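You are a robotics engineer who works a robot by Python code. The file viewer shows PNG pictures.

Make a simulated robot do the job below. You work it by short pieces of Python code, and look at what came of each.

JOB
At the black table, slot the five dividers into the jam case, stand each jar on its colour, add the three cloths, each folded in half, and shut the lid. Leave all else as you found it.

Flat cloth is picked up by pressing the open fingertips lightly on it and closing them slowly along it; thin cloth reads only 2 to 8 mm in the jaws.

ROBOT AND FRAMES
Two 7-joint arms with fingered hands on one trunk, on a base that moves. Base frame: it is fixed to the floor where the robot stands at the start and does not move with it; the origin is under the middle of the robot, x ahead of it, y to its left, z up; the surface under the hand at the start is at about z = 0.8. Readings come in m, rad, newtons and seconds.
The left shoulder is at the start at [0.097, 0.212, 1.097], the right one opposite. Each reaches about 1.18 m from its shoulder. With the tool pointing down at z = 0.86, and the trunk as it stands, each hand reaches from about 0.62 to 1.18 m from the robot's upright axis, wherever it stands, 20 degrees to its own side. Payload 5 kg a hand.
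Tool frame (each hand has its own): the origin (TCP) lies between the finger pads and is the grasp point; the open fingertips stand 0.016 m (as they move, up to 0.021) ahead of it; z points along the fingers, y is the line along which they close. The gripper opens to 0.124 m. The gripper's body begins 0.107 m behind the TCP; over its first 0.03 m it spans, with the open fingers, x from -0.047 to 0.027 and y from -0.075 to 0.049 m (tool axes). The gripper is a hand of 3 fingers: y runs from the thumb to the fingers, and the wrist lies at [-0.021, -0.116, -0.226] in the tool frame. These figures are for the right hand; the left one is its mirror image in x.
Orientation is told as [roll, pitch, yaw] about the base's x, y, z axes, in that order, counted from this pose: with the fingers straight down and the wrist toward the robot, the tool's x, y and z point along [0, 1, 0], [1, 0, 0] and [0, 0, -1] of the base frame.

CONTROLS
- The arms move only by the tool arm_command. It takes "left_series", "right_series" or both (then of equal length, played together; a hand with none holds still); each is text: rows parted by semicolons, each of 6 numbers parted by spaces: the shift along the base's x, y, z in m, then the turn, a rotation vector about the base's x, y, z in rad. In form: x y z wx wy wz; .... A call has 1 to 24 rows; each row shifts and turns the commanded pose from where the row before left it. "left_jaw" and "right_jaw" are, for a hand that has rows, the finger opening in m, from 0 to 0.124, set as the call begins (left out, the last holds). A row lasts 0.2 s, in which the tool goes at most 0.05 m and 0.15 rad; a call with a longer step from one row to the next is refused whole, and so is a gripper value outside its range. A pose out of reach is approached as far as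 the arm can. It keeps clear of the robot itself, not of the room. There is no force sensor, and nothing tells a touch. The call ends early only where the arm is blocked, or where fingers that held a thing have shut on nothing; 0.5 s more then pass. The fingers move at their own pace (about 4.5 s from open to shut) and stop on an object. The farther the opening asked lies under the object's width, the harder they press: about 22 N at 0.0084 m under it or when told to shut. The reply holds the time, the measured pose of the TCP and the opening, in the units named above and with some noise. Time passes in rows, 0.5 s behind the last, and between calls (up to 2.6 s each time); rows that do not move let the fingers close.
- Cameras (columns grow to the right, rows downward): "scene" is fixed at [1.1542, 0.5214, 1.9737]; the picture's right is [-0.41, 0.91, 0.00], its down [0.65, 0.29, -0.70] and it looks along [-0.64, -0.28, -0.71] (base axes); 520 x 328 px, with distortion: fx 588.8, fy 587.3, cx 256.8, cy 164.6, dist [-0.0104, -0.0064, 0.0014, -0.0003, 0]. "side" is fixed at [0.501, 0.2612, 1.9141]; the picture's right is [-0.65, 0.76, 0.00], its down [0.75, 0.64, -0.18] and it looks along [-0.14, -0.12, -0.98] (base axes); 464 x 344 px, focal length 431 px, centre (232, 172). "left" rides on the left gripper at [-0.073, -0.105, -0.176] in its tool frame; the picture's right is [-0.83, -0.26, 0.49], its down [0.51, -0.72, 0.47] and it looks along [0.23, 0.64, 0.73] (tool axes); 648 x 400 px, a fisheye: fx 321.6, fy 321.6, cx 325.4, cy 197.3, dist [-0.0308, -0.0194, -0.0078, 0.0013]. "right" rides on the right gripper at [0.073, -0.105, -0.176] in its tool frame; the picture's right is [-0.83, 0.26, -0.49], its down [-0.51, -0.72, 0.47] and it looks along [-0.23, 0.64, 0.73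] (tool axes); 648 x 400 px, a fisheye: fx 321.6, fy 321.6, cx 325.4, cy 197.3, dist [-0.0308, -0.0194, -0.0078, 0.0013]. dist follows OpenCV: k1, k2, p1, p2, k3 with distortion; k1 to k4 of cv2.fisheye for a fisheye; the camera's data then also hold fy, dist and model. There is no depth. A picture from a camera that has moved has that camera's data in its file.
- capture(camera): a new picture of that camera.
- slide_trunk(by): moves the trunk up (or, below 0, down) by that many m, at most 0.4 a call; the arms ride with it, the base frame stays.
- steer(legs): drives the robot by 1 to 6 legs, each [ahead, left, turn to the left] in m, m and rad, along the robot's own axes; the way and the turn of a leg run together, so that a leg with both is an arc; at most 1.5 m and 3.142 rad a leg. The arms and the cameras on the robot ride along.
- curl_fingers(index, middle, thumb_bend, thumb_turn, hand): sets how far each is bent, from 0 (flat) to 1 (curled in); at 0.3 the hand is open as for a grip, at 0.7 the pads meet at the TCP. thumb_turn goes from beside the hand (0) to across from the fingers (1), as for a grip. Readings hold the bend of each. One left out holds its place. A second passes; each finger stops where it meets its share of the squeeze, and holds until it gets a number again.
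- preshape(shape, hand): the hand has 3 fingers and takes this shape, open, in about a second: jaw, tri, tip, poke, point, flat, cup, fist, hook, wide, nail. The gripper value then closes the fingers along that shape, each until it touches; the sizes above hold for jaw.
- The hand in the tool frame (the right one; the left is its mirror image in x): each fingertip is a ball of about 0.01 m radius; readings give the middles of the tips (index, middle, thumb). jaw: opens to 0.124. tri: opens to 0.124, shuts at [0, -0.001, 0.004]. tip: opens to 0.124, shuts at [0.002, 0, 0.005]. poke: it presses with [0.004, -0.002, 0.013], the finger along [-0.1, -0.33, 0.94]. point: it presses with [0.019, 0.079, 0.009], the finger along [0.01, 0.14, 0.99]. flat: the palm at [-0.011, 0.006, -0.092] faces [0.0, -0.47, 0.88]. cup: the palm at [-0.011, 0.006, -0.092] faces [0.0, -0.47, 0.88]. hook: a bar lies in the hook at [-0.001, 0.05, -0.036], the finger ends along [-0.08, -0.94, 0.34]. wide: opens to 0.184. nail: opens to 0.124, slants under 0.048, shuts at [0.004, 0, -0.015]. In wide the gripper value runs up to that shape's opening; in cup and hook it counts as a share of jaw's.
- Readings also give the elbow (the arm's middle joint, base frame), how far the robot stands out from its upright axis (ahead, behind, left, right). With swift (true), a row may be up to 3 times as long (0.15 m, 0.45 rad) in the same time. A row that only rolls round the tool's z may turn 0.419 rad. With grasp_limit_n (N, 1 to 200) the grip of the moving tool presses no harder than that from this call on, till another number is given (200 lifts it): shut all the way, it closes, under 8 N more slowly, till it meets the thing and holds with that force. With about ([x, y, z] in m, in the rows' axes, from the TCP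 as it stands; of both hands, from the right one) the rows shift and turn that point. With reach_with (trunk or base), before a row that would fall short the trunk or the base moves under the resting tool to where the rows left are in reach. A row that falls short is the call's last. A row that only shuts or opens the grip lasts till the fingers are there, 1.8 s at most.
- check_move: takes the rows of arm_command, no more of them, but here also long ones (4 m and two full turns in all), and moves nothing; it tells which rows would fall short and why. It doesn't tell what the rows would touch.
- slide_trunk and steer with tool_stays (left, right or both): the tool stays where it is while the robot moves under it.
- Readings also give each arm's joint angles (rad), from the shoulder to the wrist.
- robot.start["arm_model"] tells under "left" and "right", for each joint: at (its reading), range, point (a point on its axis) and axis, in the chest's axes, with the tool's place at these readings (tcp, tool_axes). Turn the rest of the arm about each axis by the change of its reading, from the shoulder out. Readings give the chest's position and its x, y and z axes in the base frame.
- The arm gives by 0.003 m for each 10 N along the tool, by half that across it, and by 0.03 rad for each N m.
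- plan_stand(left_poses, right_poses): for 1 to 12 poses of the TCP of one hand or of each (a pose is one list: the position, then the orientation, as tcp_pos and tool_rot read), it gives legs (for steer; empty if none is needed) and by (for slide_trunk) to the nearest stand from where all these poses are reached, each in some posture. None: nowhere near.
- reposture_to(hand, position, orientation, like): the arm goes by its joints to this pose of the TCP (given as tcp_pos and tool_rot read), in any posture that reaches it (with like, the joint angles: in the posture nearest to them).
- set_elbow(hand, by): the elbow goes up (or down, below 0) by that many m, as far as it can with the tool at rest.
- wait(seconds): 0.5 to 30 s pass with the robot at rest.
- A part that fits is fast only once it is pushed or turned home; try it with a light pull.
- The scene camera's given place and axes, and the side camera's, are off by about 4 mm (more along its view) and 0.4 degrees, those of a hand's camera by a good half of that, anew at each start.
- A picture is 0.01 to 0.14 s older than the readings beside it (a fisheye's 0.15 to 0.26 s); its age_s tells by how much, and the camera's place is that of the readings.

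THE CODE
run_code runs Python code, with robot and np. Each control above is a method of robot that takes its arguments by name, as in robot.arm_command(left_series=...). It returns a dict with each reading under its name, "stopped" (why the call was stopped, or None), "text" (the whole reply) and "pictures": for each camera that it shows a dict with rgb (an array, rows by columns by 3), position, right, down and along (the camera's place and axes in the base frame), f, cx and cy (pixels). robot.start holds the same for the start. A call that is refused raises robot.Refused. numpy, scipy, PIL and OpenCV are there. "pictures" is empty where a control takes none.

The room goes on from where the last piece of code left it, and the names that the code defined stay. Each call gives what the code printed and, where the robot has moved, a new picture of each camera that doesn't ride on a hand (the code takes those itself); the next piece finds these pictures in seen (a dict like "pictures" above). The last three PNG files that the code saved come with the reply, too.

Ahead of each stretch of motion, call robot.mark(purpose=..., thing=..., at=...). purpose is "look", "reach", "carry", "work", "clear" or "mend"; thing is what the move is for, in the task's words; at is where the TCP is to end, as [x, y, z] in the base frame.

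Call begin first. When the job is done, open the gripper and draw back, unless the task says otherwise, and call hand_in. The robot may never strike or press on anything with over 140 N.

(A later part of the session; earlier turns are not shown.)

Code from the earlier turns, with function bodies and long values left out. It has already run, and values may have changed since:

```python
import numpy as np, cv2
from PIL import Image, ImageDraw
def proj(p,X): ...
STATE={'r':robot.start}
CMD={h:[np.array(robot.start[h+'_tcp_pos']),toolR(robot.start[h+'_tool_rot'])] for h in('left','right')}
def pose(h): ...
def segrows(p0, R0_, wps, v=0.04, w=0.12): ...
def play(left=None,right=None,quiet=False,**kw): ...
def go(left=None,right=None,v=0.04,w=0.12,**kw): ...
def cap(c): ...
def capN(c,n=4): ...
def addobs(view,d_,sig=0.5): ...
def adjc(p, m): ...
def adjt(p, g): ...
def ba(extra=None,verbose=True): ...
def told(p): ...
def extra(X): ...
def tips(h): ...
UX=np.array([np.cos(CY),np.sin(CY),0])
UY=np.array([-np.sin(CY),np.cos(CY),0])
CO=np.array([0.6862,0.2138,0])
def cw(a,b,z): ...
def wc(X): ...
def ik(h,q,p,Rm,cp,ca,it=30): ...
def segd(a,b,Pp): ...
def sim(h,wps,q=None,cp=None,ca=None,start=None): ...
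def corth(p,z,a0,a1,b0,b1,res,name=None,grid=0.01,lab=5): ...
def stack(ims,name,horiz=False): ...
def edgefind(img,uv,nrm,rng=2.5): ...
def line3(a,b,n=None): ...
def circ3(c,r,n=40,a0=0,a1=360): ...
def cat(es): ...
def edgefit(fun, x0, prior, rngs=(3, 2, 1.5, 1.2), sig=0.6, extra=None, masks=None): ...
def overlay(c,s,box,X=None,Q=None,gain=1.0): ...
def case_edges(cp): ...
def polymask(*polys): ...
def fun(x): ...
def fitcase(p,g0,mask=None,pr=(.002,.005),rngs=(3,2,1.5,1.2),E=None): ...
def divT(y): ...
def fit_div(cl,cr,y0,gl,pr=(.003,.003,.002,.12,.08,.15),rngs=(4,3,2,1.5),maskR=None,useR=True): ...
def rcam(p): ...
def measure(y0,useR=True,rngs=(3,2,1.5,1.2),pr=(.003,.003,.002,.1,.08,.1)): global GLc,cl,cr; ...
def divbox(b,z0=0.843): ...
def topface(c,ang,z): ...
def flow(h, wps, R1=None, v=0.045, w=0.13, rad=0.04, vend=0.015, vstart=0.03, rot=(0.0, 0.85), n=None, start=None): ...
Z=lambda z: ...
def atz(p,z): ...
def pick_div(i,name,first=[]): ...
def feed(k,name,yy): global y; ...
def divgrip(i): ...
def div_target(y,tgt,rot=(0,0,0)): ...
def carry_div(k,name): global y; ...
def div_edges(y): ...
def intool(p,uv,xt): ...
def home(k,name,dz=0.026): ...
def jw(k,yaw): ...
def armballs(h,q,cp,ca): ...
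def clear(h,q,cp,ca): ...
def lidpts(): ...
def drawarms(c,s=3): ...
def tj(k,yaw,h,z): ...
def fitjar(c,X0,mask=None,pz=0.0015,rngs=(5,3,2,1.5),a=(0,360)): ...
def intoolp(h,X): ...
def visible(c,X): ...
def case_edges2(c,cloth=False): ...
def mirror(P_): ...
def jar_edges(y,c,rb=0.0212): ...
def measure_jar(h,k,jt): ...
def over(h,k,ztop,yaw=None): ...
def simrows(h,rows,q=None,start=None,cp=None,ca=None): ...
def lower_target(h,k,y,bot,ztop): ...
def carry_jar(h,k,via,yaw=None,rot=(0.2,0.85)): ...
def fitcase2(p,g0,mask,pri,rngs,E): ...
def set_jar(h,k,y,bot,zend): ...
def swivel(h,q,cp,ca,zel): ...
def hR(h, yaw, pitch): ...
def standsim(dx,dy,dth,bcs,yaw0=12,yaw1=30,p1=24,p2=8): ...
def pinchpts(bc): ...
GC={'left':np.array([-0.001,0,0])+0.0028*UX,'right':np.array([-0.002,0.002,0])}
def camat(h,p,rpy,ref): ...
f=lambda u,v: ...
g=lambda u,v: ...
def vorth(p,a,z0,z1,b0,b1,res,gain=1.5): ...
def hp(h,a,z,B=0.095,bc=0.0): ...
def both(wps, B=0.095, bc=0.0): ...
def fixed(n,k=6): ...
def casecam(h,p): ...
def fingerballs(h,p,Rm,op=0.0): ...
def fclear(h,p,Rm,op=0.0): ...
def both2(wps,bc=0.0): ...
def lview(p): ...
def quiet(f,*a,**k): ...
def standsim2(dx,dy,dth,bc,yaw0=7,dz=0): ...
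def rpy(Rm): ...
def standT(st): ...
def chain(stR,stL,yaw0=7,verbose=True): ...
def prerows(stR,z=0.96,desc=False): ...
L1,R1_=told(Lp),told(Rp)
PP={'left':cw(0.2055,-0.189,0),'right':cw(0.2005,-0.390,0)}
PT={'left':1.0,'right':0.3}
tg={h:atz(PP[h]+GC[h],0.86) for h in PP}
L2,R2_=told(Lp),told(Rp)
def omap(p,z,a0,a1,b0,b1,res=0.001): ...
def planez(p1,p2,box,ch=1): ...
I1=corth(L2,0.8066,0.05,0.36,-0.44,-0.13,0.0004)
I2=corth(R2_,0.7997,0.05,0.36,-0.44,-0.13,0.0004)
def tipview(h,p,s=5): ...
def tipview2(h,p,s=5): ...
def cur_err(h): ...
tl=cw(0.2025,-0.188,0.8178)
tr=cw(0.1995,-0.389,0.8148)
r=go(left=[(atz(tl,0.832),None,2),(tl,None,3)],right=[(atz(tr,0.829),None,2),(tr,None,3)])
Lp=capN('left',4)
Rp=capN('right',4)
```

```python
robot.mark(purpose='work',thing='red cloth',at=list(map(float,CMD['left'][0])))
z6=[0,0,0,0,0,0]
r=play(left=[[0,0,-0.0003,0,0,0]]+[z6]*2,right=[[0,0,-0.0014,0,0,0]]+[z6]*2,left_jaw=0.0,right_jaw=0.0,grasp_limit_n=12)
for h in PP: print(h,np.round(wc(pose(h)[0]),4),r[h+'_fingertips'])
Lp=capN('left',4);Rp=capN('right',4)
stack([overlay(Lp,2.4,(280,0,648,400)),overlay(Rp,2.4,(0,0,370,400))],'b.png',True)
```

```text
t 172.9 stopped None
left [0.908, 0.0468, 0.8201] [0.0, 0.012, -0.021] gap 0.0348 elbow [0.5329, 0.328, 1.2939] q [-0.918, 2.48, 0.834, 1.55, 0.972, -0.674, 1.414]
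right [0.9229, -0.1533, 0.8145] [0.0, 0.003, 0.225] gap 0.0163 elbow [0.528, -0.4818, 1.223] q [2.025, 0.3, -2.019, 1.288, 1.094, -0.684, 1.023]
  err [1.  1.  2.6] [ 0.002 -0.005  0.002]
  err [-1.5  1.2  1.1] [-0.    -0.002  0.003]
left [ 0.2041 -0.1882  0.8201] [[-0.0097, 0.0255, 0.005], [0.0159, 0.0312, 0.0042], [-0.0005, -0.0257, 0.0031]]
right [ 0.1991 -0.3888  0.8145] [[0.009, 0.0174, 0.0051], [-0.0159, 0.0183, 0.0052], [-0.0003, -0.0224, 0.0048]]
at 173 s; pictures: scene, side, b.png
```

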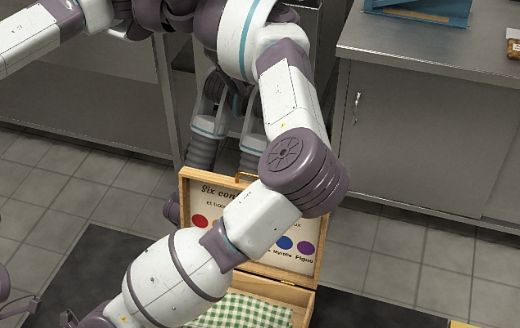

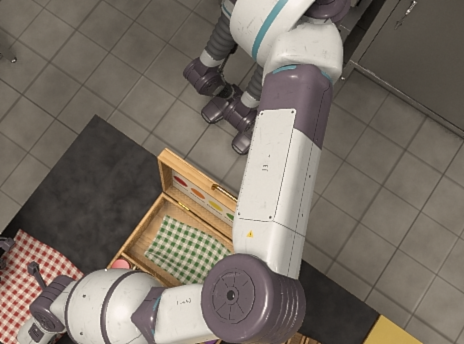

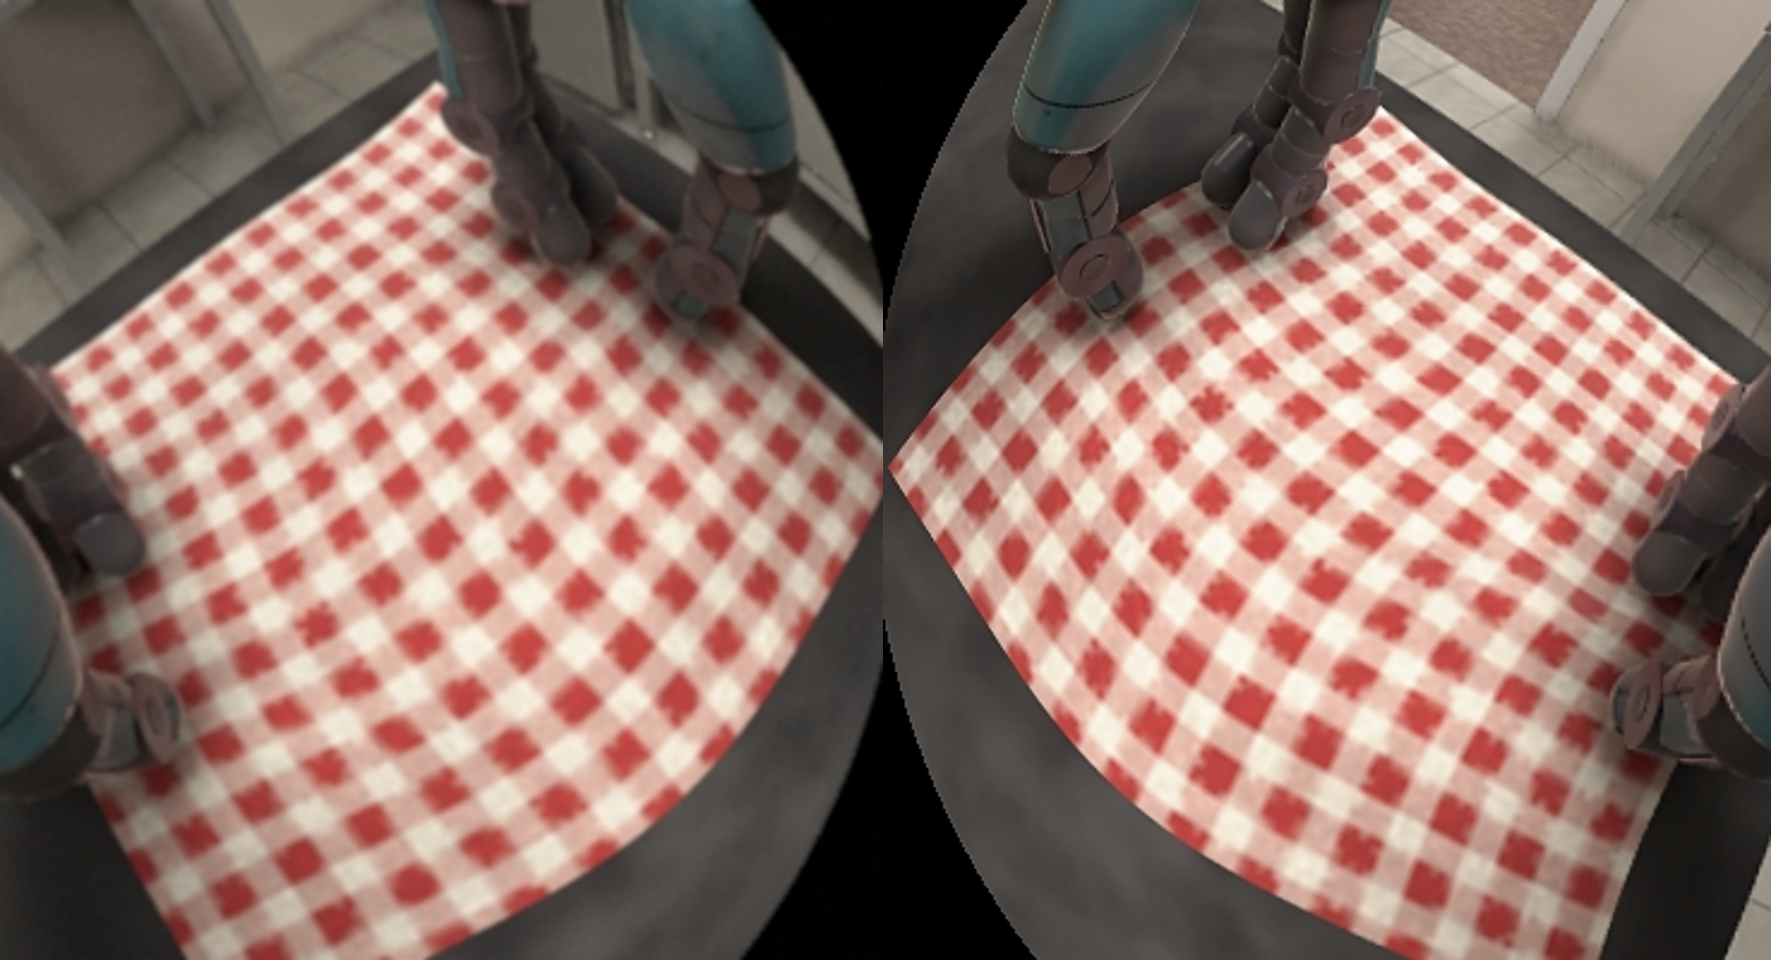

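```python
r=play(left=[z6]*2,right=[z6]*2)
for h in PP: print(h,np.round(wc(pose(h)[0]),4),r[h+'_fingertips'])
Lp=capN('left',4);Rp=capN('right',4)
stack([overlay(Lp,2.4,(280,0,648,400)),overlay(Rp,2.4,(0,0,370,400))],'b.png',True)
I1=corth(told(Lp),0.8066,0.05,0.36,-0.44,-0.13,0.0004); I2=corth(told(Rp),0.802,0.05,0.36,-0.44,-0.13,0.0004)
stack([I1,I2],'a.png',True)
```

```text
t 175.5 stopped None
left [0.9075, 0.0466, 0.8202] [0.002, 0.012, -0.023] gap 0.0189 elbow [0.5329, 0.328, 1.2939] q [-0.916, 2.482, 0.834, 1.552, 0.972, -0.674, 1.412]
right [0.9229, -0.1534, 0.8142] [0.0, 0.003, 0.225] gap 0.0 elbow [0.528, -0.4818, 1.223] q [2.025, 0.3, -2.019, 1.288, 1.093, -0.684, 1.025]
  err [0.5 0.8 2.7] [ 0.004 -0.005 -0.   ]
  err [-1.5  1.1  0.8] [-0.    -0.002  0.003]
left [ 0.2036 -0.1884  0.8202] [[-0.0097, 0.0255, 0.005], [0.016, 0.0324, 0.0049], [0.0006, -0.0074, 0.0031]]
right [ 0.1991 -0.3889  0.8142] [[0.0088, 0.0034, 0.0049], [-0.015, 0.0019, 0.0041], [-0.0005, -0.007, 0.0044]]
at 176 s; pictures: scene, side, b.png, a.png
```

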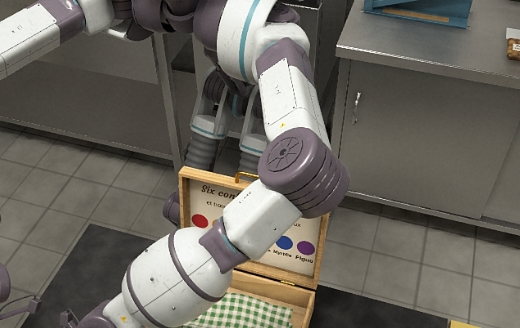

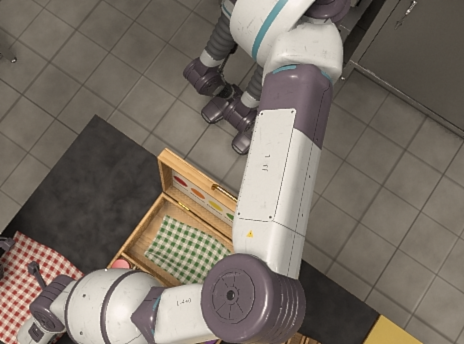

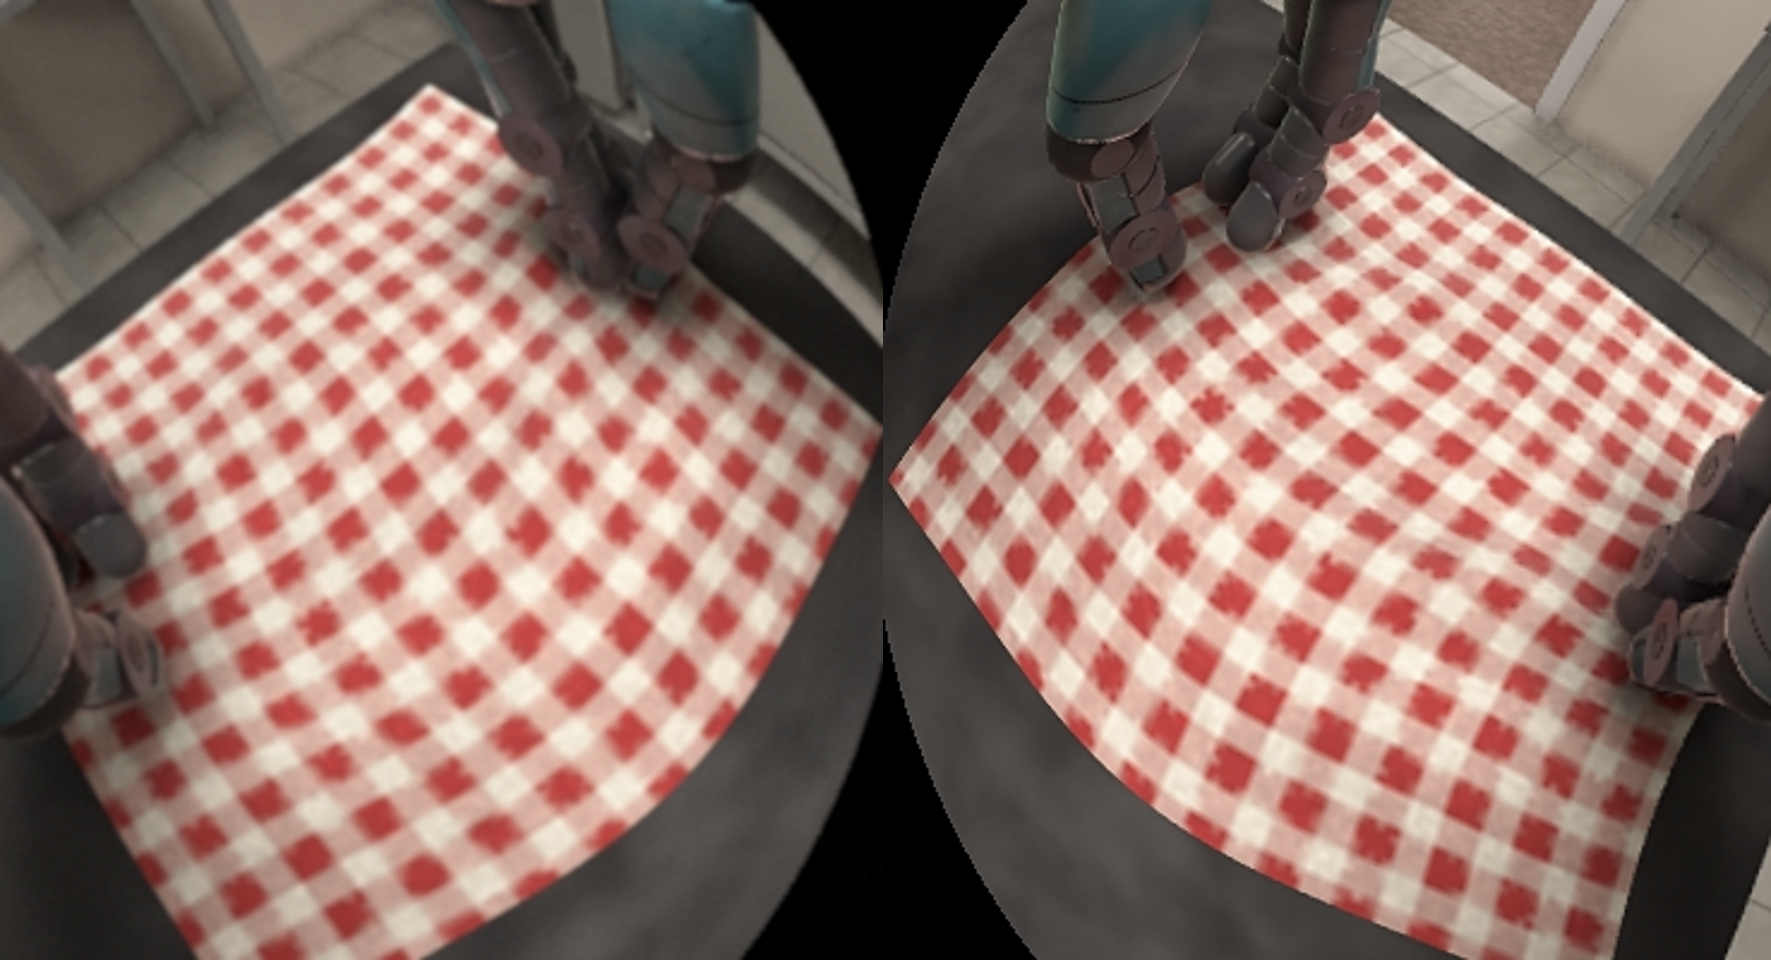

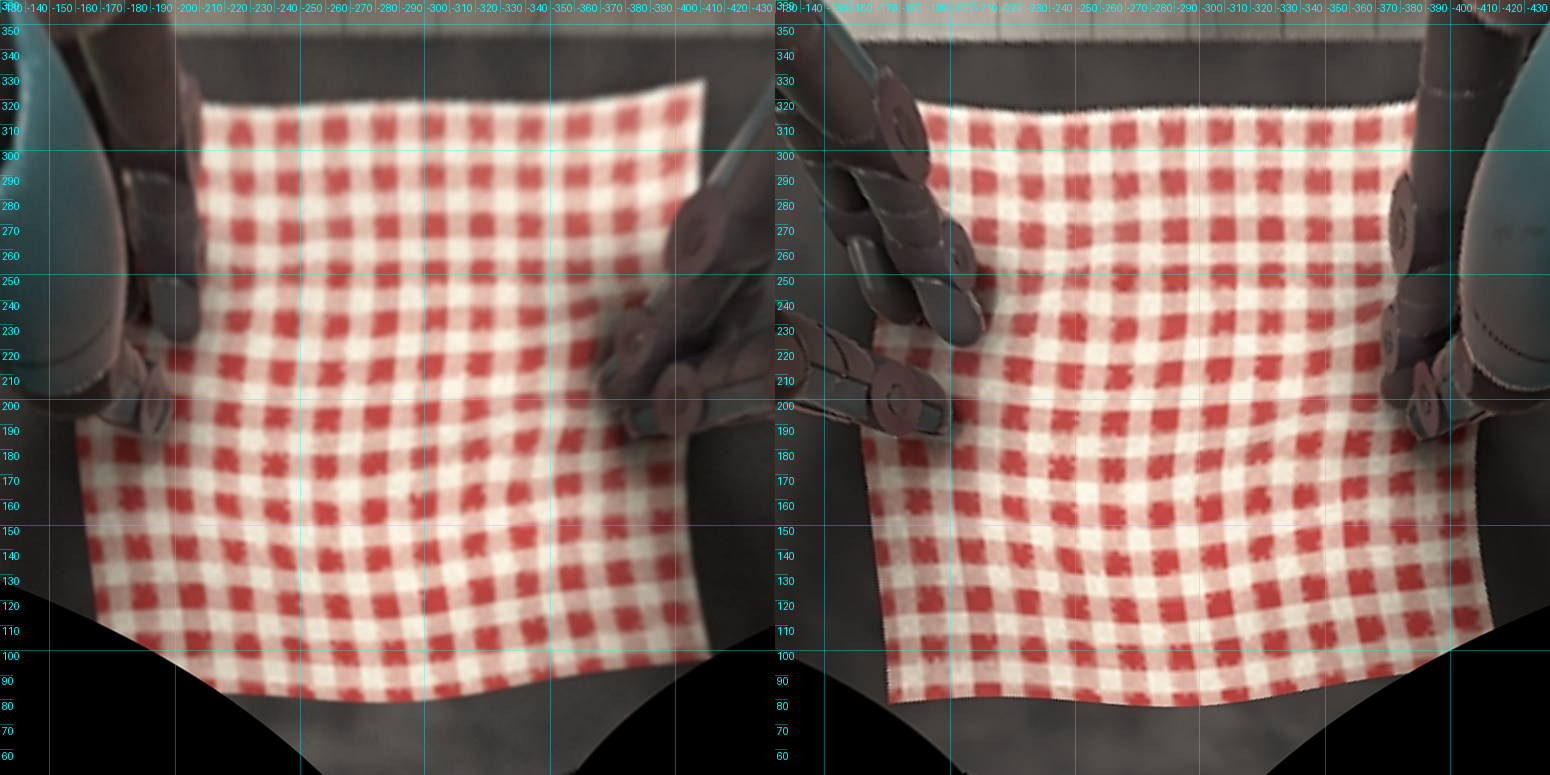

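```python
robot.mark(purpose='mend',thing='red cloth',at=list(map(float,CMD['left'][0])))
r=play(left=[[0,0,0.001,0,0,0]]+[z6]*6,right=[z6]*7,left_jaw=0.046,right_jaw=0.046)
for h in PP: print(h,np.round(wc(pose(h)[0]),4),r[h+'_fingertips'])
def look2(b0=-0.44,b1=-0.13):
    global Lp,Rp
    Lp=capN('left',4);Rp=capN('right',4)
    stack([overlay(Lp,2.4,(280,0,648,400)),overlay(Rp,2.4,(0,0,370,400))],'b.png',True)
    I1=corth(told(Lp),0.806,0.05,0.36,b0,b1,0.0004); I2=corth(told(Rp),0.801,0.05,0.36,b0,b1,0.0004)
    stack([I1,I2],'a.png',True)
look2()
```

```text
t 177.2 stopped None
left [0.9065, 0.0468, 0.8203] [0.0, 0.014, -0.025] gap 0.0466 elbow [0.533, 0.329, 1.2941] q [-0.916, 2.48, 0.833, 1.553, 0.976, -0.672, 1.41]
right [0.923, -0.1534, 0.8142] [0.0, 0.002, 0.225] gap 0.0466 elbow [0.528, -0.4818, 1.223] q [2.025, 0.3, -2.019, 1.288, 1.091, -0.684, 1.025]
  err [-0.5  1.   1.8] [ 0.002 -0.003 -0.002]
  err [-1.4  1.1  0.8] [ 0.    -0.003  0.003]
left [ 0.2026 -0.1881  0.8203] [[-0.0093, 0.034, 0.0055], [0.016, 0.0325, 0.0047], [-0.0008, -0.034, 0.0041]]
right [ 0.1992 -0.3889  0.8142] [[0.0086, 0.0332, 0.0049], [-0.0158, 0.0332, 0.0055], [-0.0005, -0.0335, 0.0031]]
at 177 s; pictures: scene, side, b.png, a.png
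```

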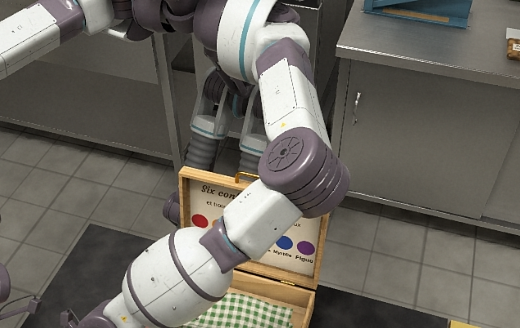

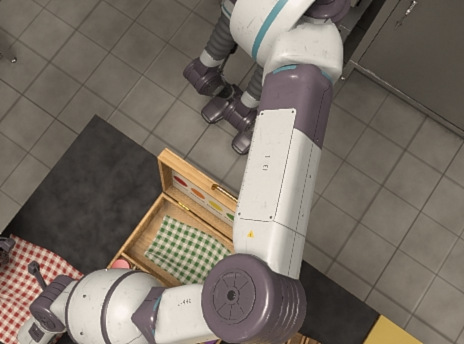

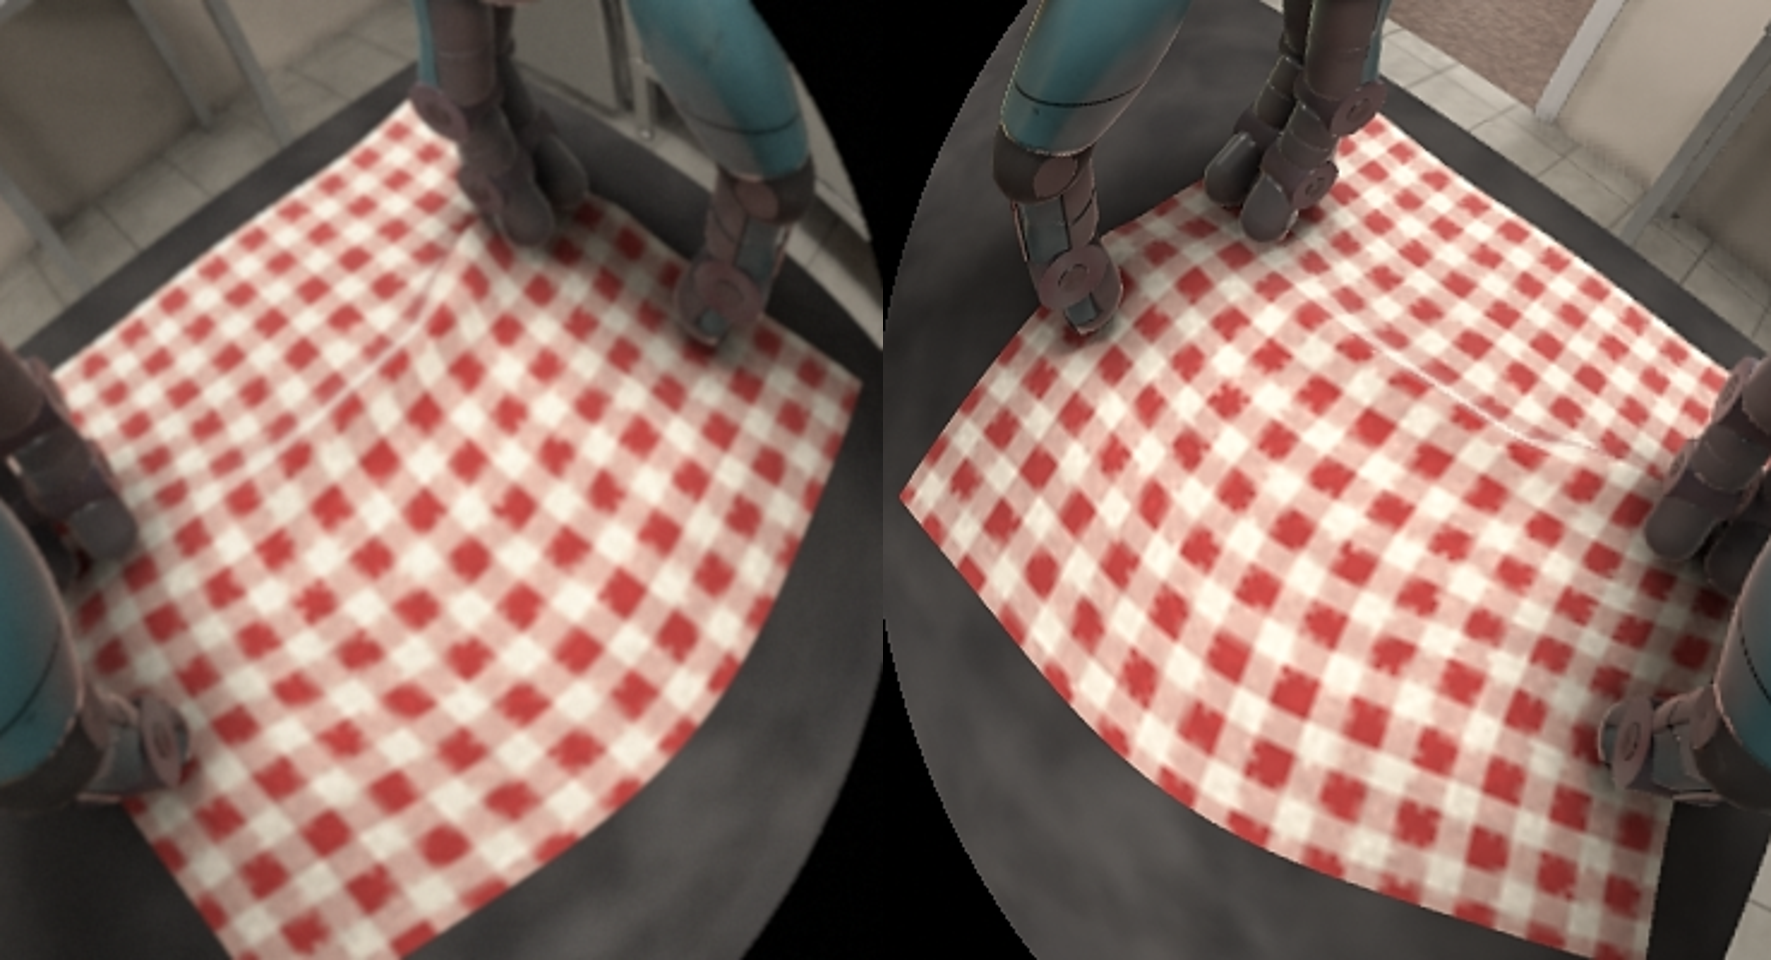

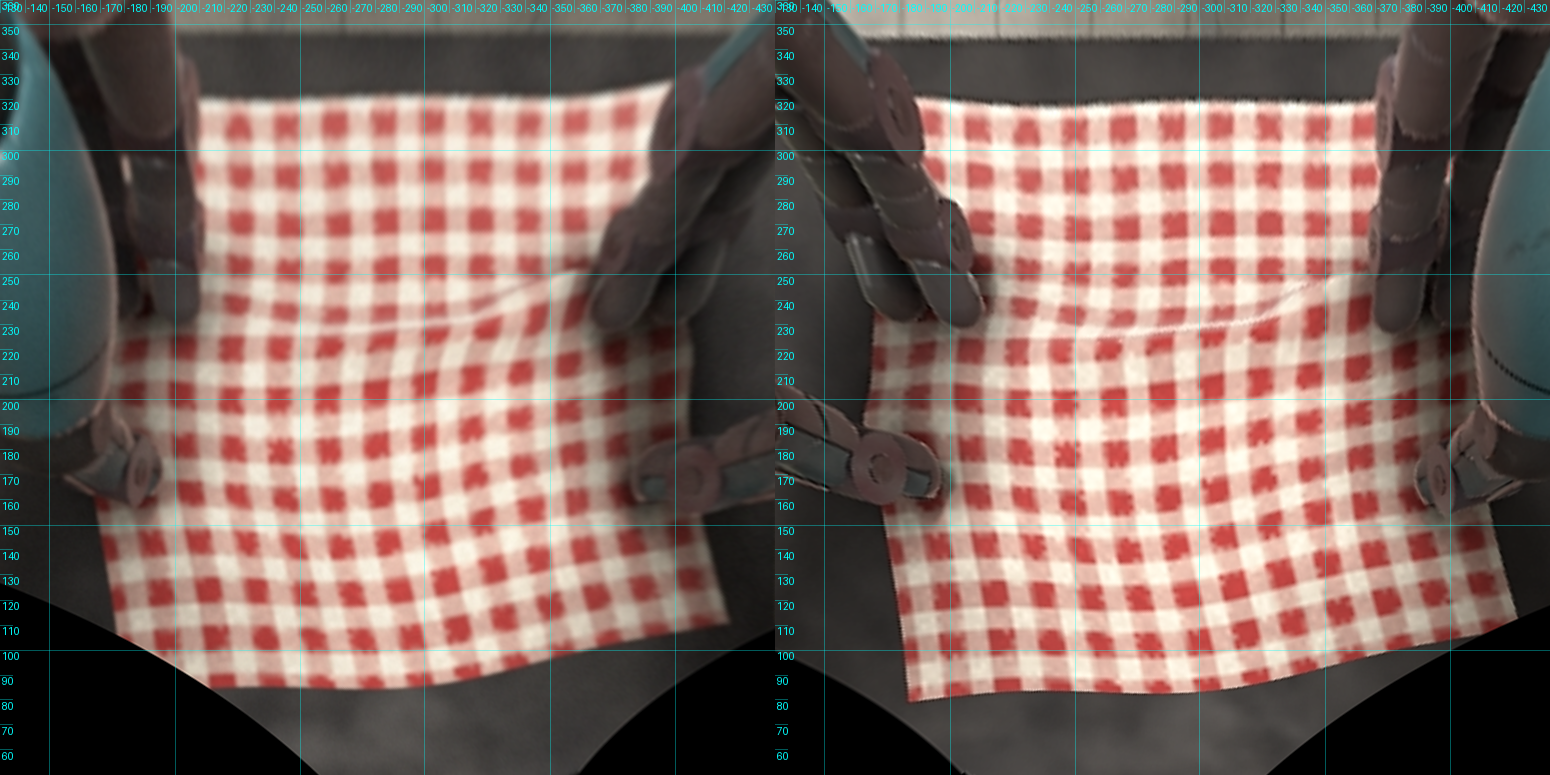

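```python
e=cur_err('right'); e[2]=0
P=lambda a,b,z: cw(a,b,z)-e
rows=segrows(*CMD['right'],[(P(0.197,-0.389,0.828),None,1),(P(0.160,-0.387,0.828),hR('right',7,0.4),2),(P(0.157,-0.387,0.8122),None,3),(P(0.157,-0.387,0.8122),None,1),(P(0.128,-0.384,0.8122),None,5)])
robot.mark(purpose='mend',thing='red cloth',at=list(map(float,P(0.128,-0.384,0.8122))))
r=play(right=rows)
for h in PP: print(h,np.round(wc(pose(h)[0]),4),r[h+'_fingertips'])
look2()
```

```text
t 180.1 stopped None
right [0.8523, -0.1556, 0.8141] [-0.002, -0.002, 0.225] gap 0.0455 elbow [0.511, -0.526, 1.2308] q [2.042, 0.398, -2.023, 1.538, 0.909, -0.766, 1.227]
  err [-0.8  1.1  1.9] [-0.001 -0.009  0.003]
left [ 0.2025 -0.1877  0.8202] [[-0.0088, 0.0322, 0.0052], [0.0151, 0.0328, 0.0047], [-0.0008, -0.034, 0.0041]]
right [ 0.1286 -0.3841  0.8141] [[0.0086, 0.0332, 0.0049], [-0.016, 0.0343, 0.0053], [0.0005, -0.0346, 0.004]]
at 180 s; pictures: scene, side, b.png, a.png
```

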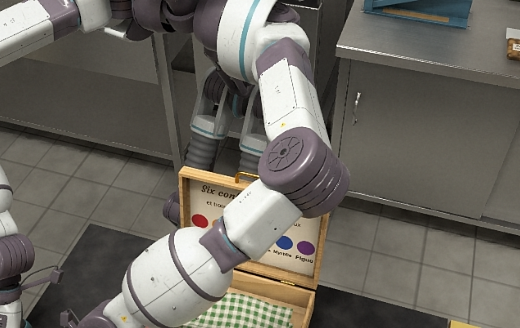

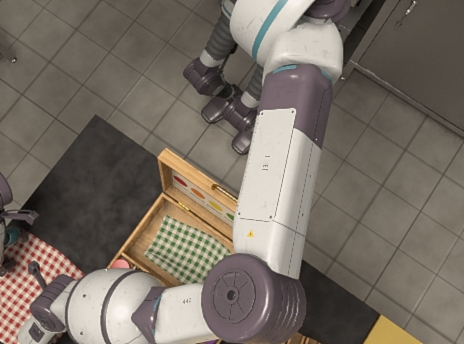

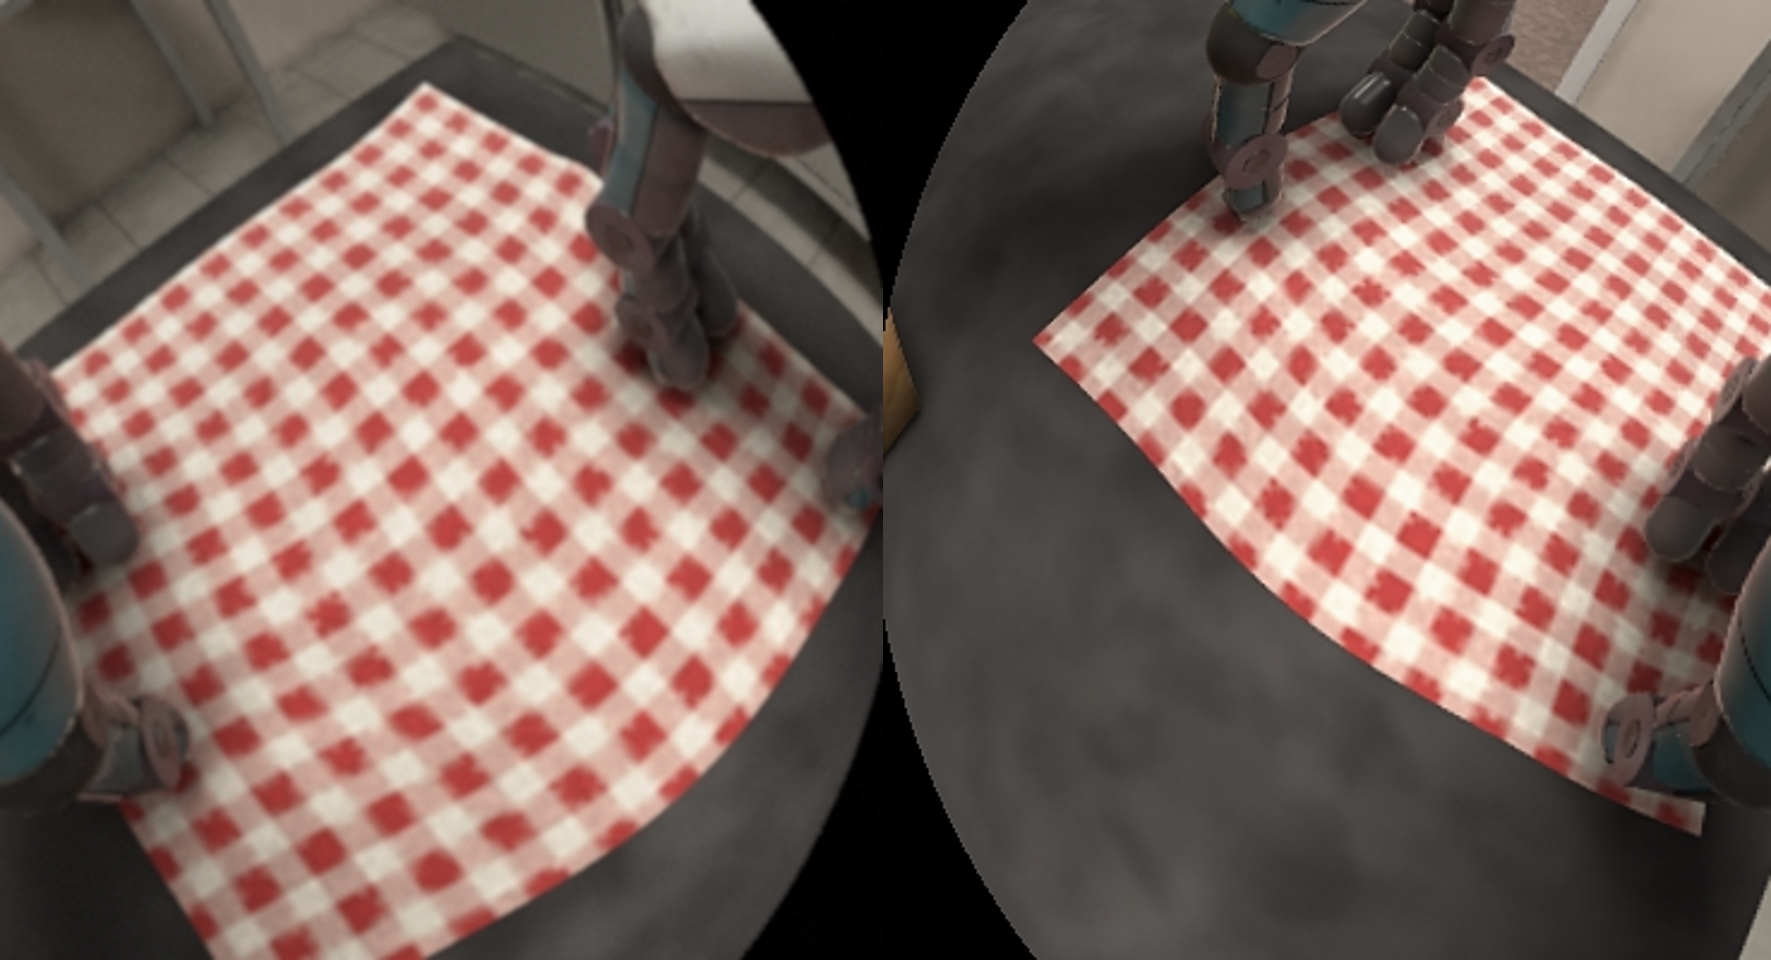

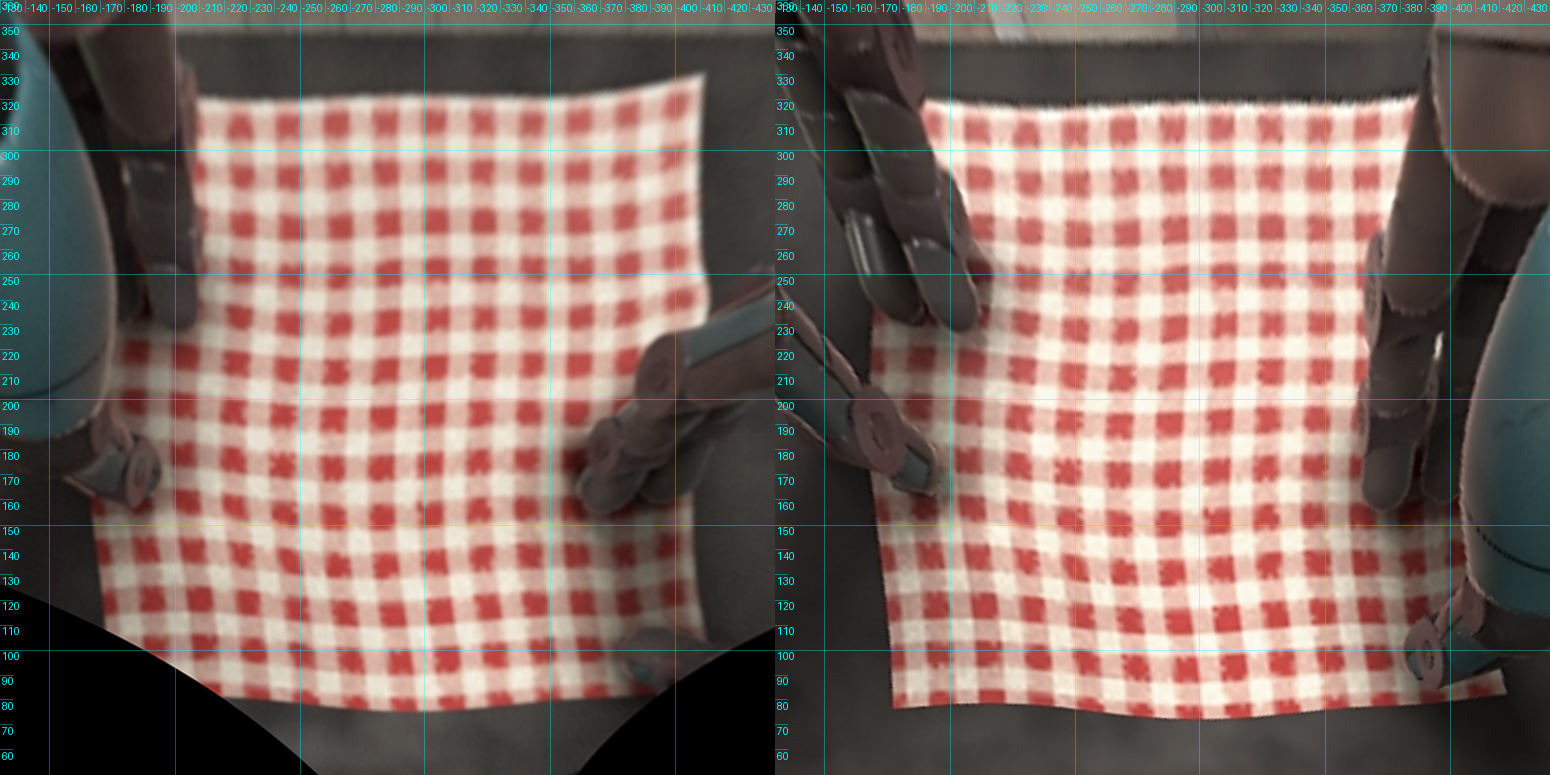

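```python
eL=np.array([0.0,0.001,0]); eR=np.array([-0.0013,0.0011,0])
tl=cw(0.2003,-0.189,0.8180)-eL; tr=cw(0.200,-0.388,0.8122)-eR
robot.mark(purpose='reach',thing='red cloth',at=list(map(float,tr)))
r=go(left=[(CMD['left'][0],None,2),(atz(CMD['left'][0],0.825),None,1),(atz(tl,0.825),hR('left',7,-0.2),2),(tl,None,3)],
     right=[(atz(CMD['right'][0],0.826),None,2),(atz(tr,0.826),hR('right',7,0.7),3),(tr,None,3)])
for h in PP: print(h,np.round(wc(pose(h)[0]),4),r[h+'_fingertips'])
La,Ra=told(capN('left',6)),told(capN('right',6))
robot.mark(purpose='work',thing='red cloth',at=list(map(float,tr)))
r=play(left=[z6],right=[z6],left_jaw=0.038,right_jaw=0.038)
for h in PP: print(h,np.round(wc(pose(h)[0]),4),r[h+'_fingertips'])
Lb,Rb=told(capN('left',6)),told(capN('right',6))
def shiftat(p1,p2,z,a,b,w=0.014):
    A=omap(p1,z,a-w,a+w,b-w,b+w,0.0005)[...,1]; B=omap(p2,z,a-w-0.008,a+w+0.008,b-w-0.008,b+w+0.008,0.0005)[...,1]
    m=cv2.matchTemplate(B,A,cv2.TM_CCOEFF_NORMED); i,j=np.unravel_index(m.argmax(),m.shape); return (round(-(i-16)*0.5,1),round(-(j-16)*0.5,1),round(float(m.max()),2))
def flows(La,Lb,Ra,Rb,bl,br):
    print('left ',[(a,shiftat(La,Lb,0.806,a,bl+(0 if a<0.15 else -0.035))) for a in(0.125,0.165,0.24,0.28)])
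    print('right',[(a,shiftat(Ra,Rb,0.801,a,br+(0 if a<0.15 else 0.04))) for a in(0.125,0.165,0.24,0.28)])
flows(La,Lb,Ra,Rb,-0.189,-0.388)
look2()
```

```text
t 182.0 stopped None
left [0.904, 0.0461, 0.8195] [-0.002, 0.0, -0.021] gap 0.0462 elbow [0.531, 0.3319, 1.293] q [-0.918, 2.471, 0.838, 1.573, 0.93, -0.681, 1.449]
right [0.9247, -0.1517, 0.8136] [-0.002, 0.011, 0.225] gap 0.0459 elbow [0.5288, -0.478, 1.2241] q [2.028, 0.291, -2.025, 1.276, 1.112, -0.684, 1.011]
  err [-0.3  1.5  1.5] [-0.002  0.004  0.002]
  err [-0.3  1.8  1.4] [-0.003 -0.002  0.003]
left [ 0.2001 -0.1885  0.8195] [[-0.0088, 0.0322, 0.0052], [0.015, 0.0321, 0.005], [-0.0008, -0.034, 0.0041]]
right [ 0.201  -0.3874  0.8136] [[0.007, 0.0321, 0.0042], [-0.0158, 0.0335, 0.005], [0.0005, -0.0346, 0.004]]
STOP clock: 183.1
left_tcp_pos: [0.9032, 0.046, 0.8195]
left_tool_rot: [-0.002, -0.002, -0.021]
left_finger_gap: 0.0366
left_shape: jaw
left_bend: [0.59, 0.58, 0.58, 1.0]
left_fingertips: [[-0.0081, 0.0266, 0.0048], [0.0145, 0.0284, 0.0049], [-0.0001, -0.0292, 0.0031]]
left_joint angles: [-0.918, 2.47, 0.838, 1.573, 0.929, -0.681, 1.449]
left_elbow: [0.5309, 0.3319, 1.2921]
right_tcp_pos: [0.9241, -0.1525, 0.8129]
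right_tool_rot: [-0.002, 0.011, 0.225]
right_finger_gap: 0.0352
right_shape: jaw
right_bend: [0.64, 0.6, 0.61, 1.0]
right_fingertips: [[0.0091, 0.0205, 0.0031], [-0.0156, 0.027, 0.0043], [0.0013, -0.0174, 0.0012]]
right_joint angles: [2.028, 0.293, -2.025, 1.276, 1.11, -0.684, 1.012]
right_elbow: [0.5293, -0.479, 1.223]
left joints allow a turn about the tool's z of: [0.349, -0.873]
right joints allow a turn about the tool's z of: [1.92, -0.349]
trunk travel left (down, up): [-0.438
t 183.1 stopped stopped in row 1 (left hand): the held thing left the tool; the commanded pose is now the measured one
left [0.9032, 0.046, 0.8195] [-0.002, -0.002, -0.021] gap 0.0366 elbow [0.5309, 0.3319, 1.2921] q [-0.918, 2.47, 0.838, 1.573, 0.929, -0.681, 1.449]
right [0.9241, -0.1525, 0.8129] [-0.002, 0.011, 0.225] gap 0.0352 elbow [0.5293, -0.479, 1.223] q [2.028, 0.293, -2.025, 1.276, 1.11, -0.684, 1.012]
  err [0. 0. 0.] [0. 0. 0.]
  err [0. 0. 0.] [0. 0. 0.]
left [ 0.1993 -0.1885  0.8195] [[-0.0081, 0.0266, 0.0048], [0.0145, 0.0284, 0.0049], [-0.0001, -0.0292, 0.0031]]
right [ 0.2003 -0.3881  0.8129] [[0.0091, 0.0205, 0.0031], [-0.0156, 0.027, 0.0043], [0.0013, -0.0174, 0.0012]]
left  [(0.125, (np.float64(-1.5), np.float64(1.0), 0.99)), (0.165, (np.float64(-1.5), np.float64(0.5), 0.99)), (0.24, (np.float64(-1.5), np.float64(0.0), 0.99)), (0.28, (np.float64(-2.0), np.float64(0.5), 0.99))]
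right [(0.125, (np.float64(0.5), np.float64(-2.0), 0.99)), (0.165, (np.float64(1.5), np.float64(-1.5), 0.99)), (0.24, (np.float64(1.5), np.float64(-1.0), 0.99)), (0.28, (np.float64(1.5), np.float64(-1.0), 0.99))]
at 183 s; pictures: scene, side, b.png, a.png
```

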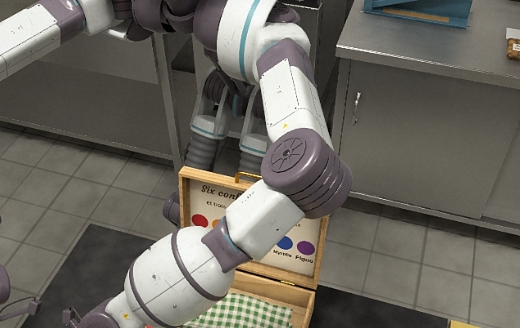

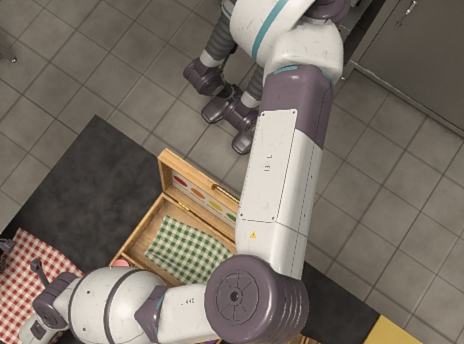

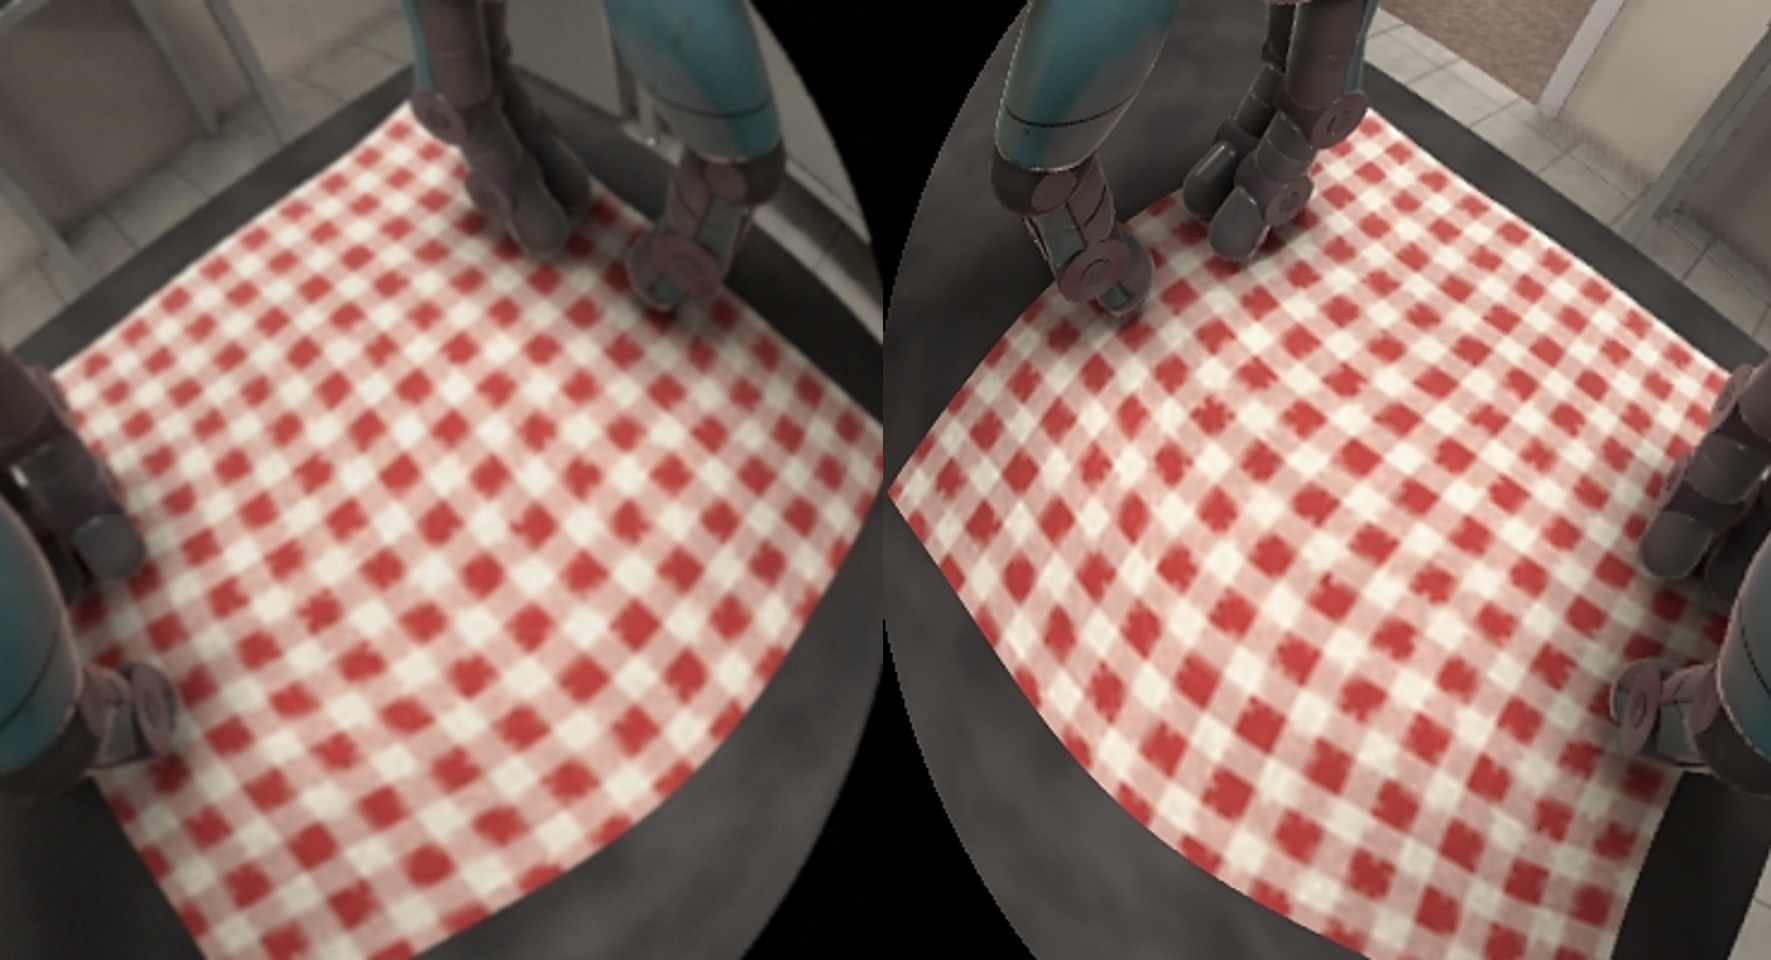

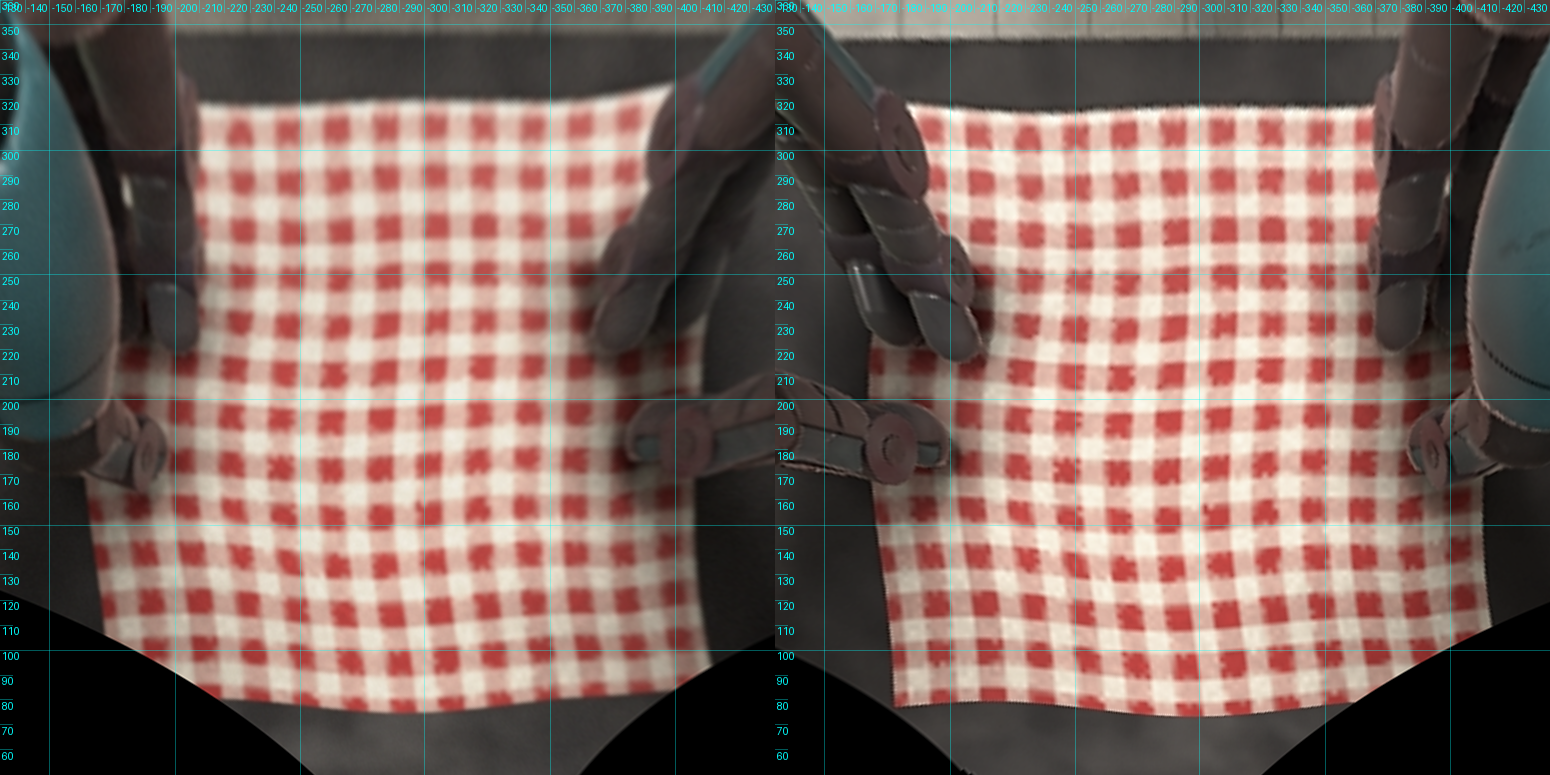

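```python
c=robot.capture(camera='right')
print(c['text'][:1500])
```

```text
taken
at 183 s; pictures: none, as the robot has not moved
```

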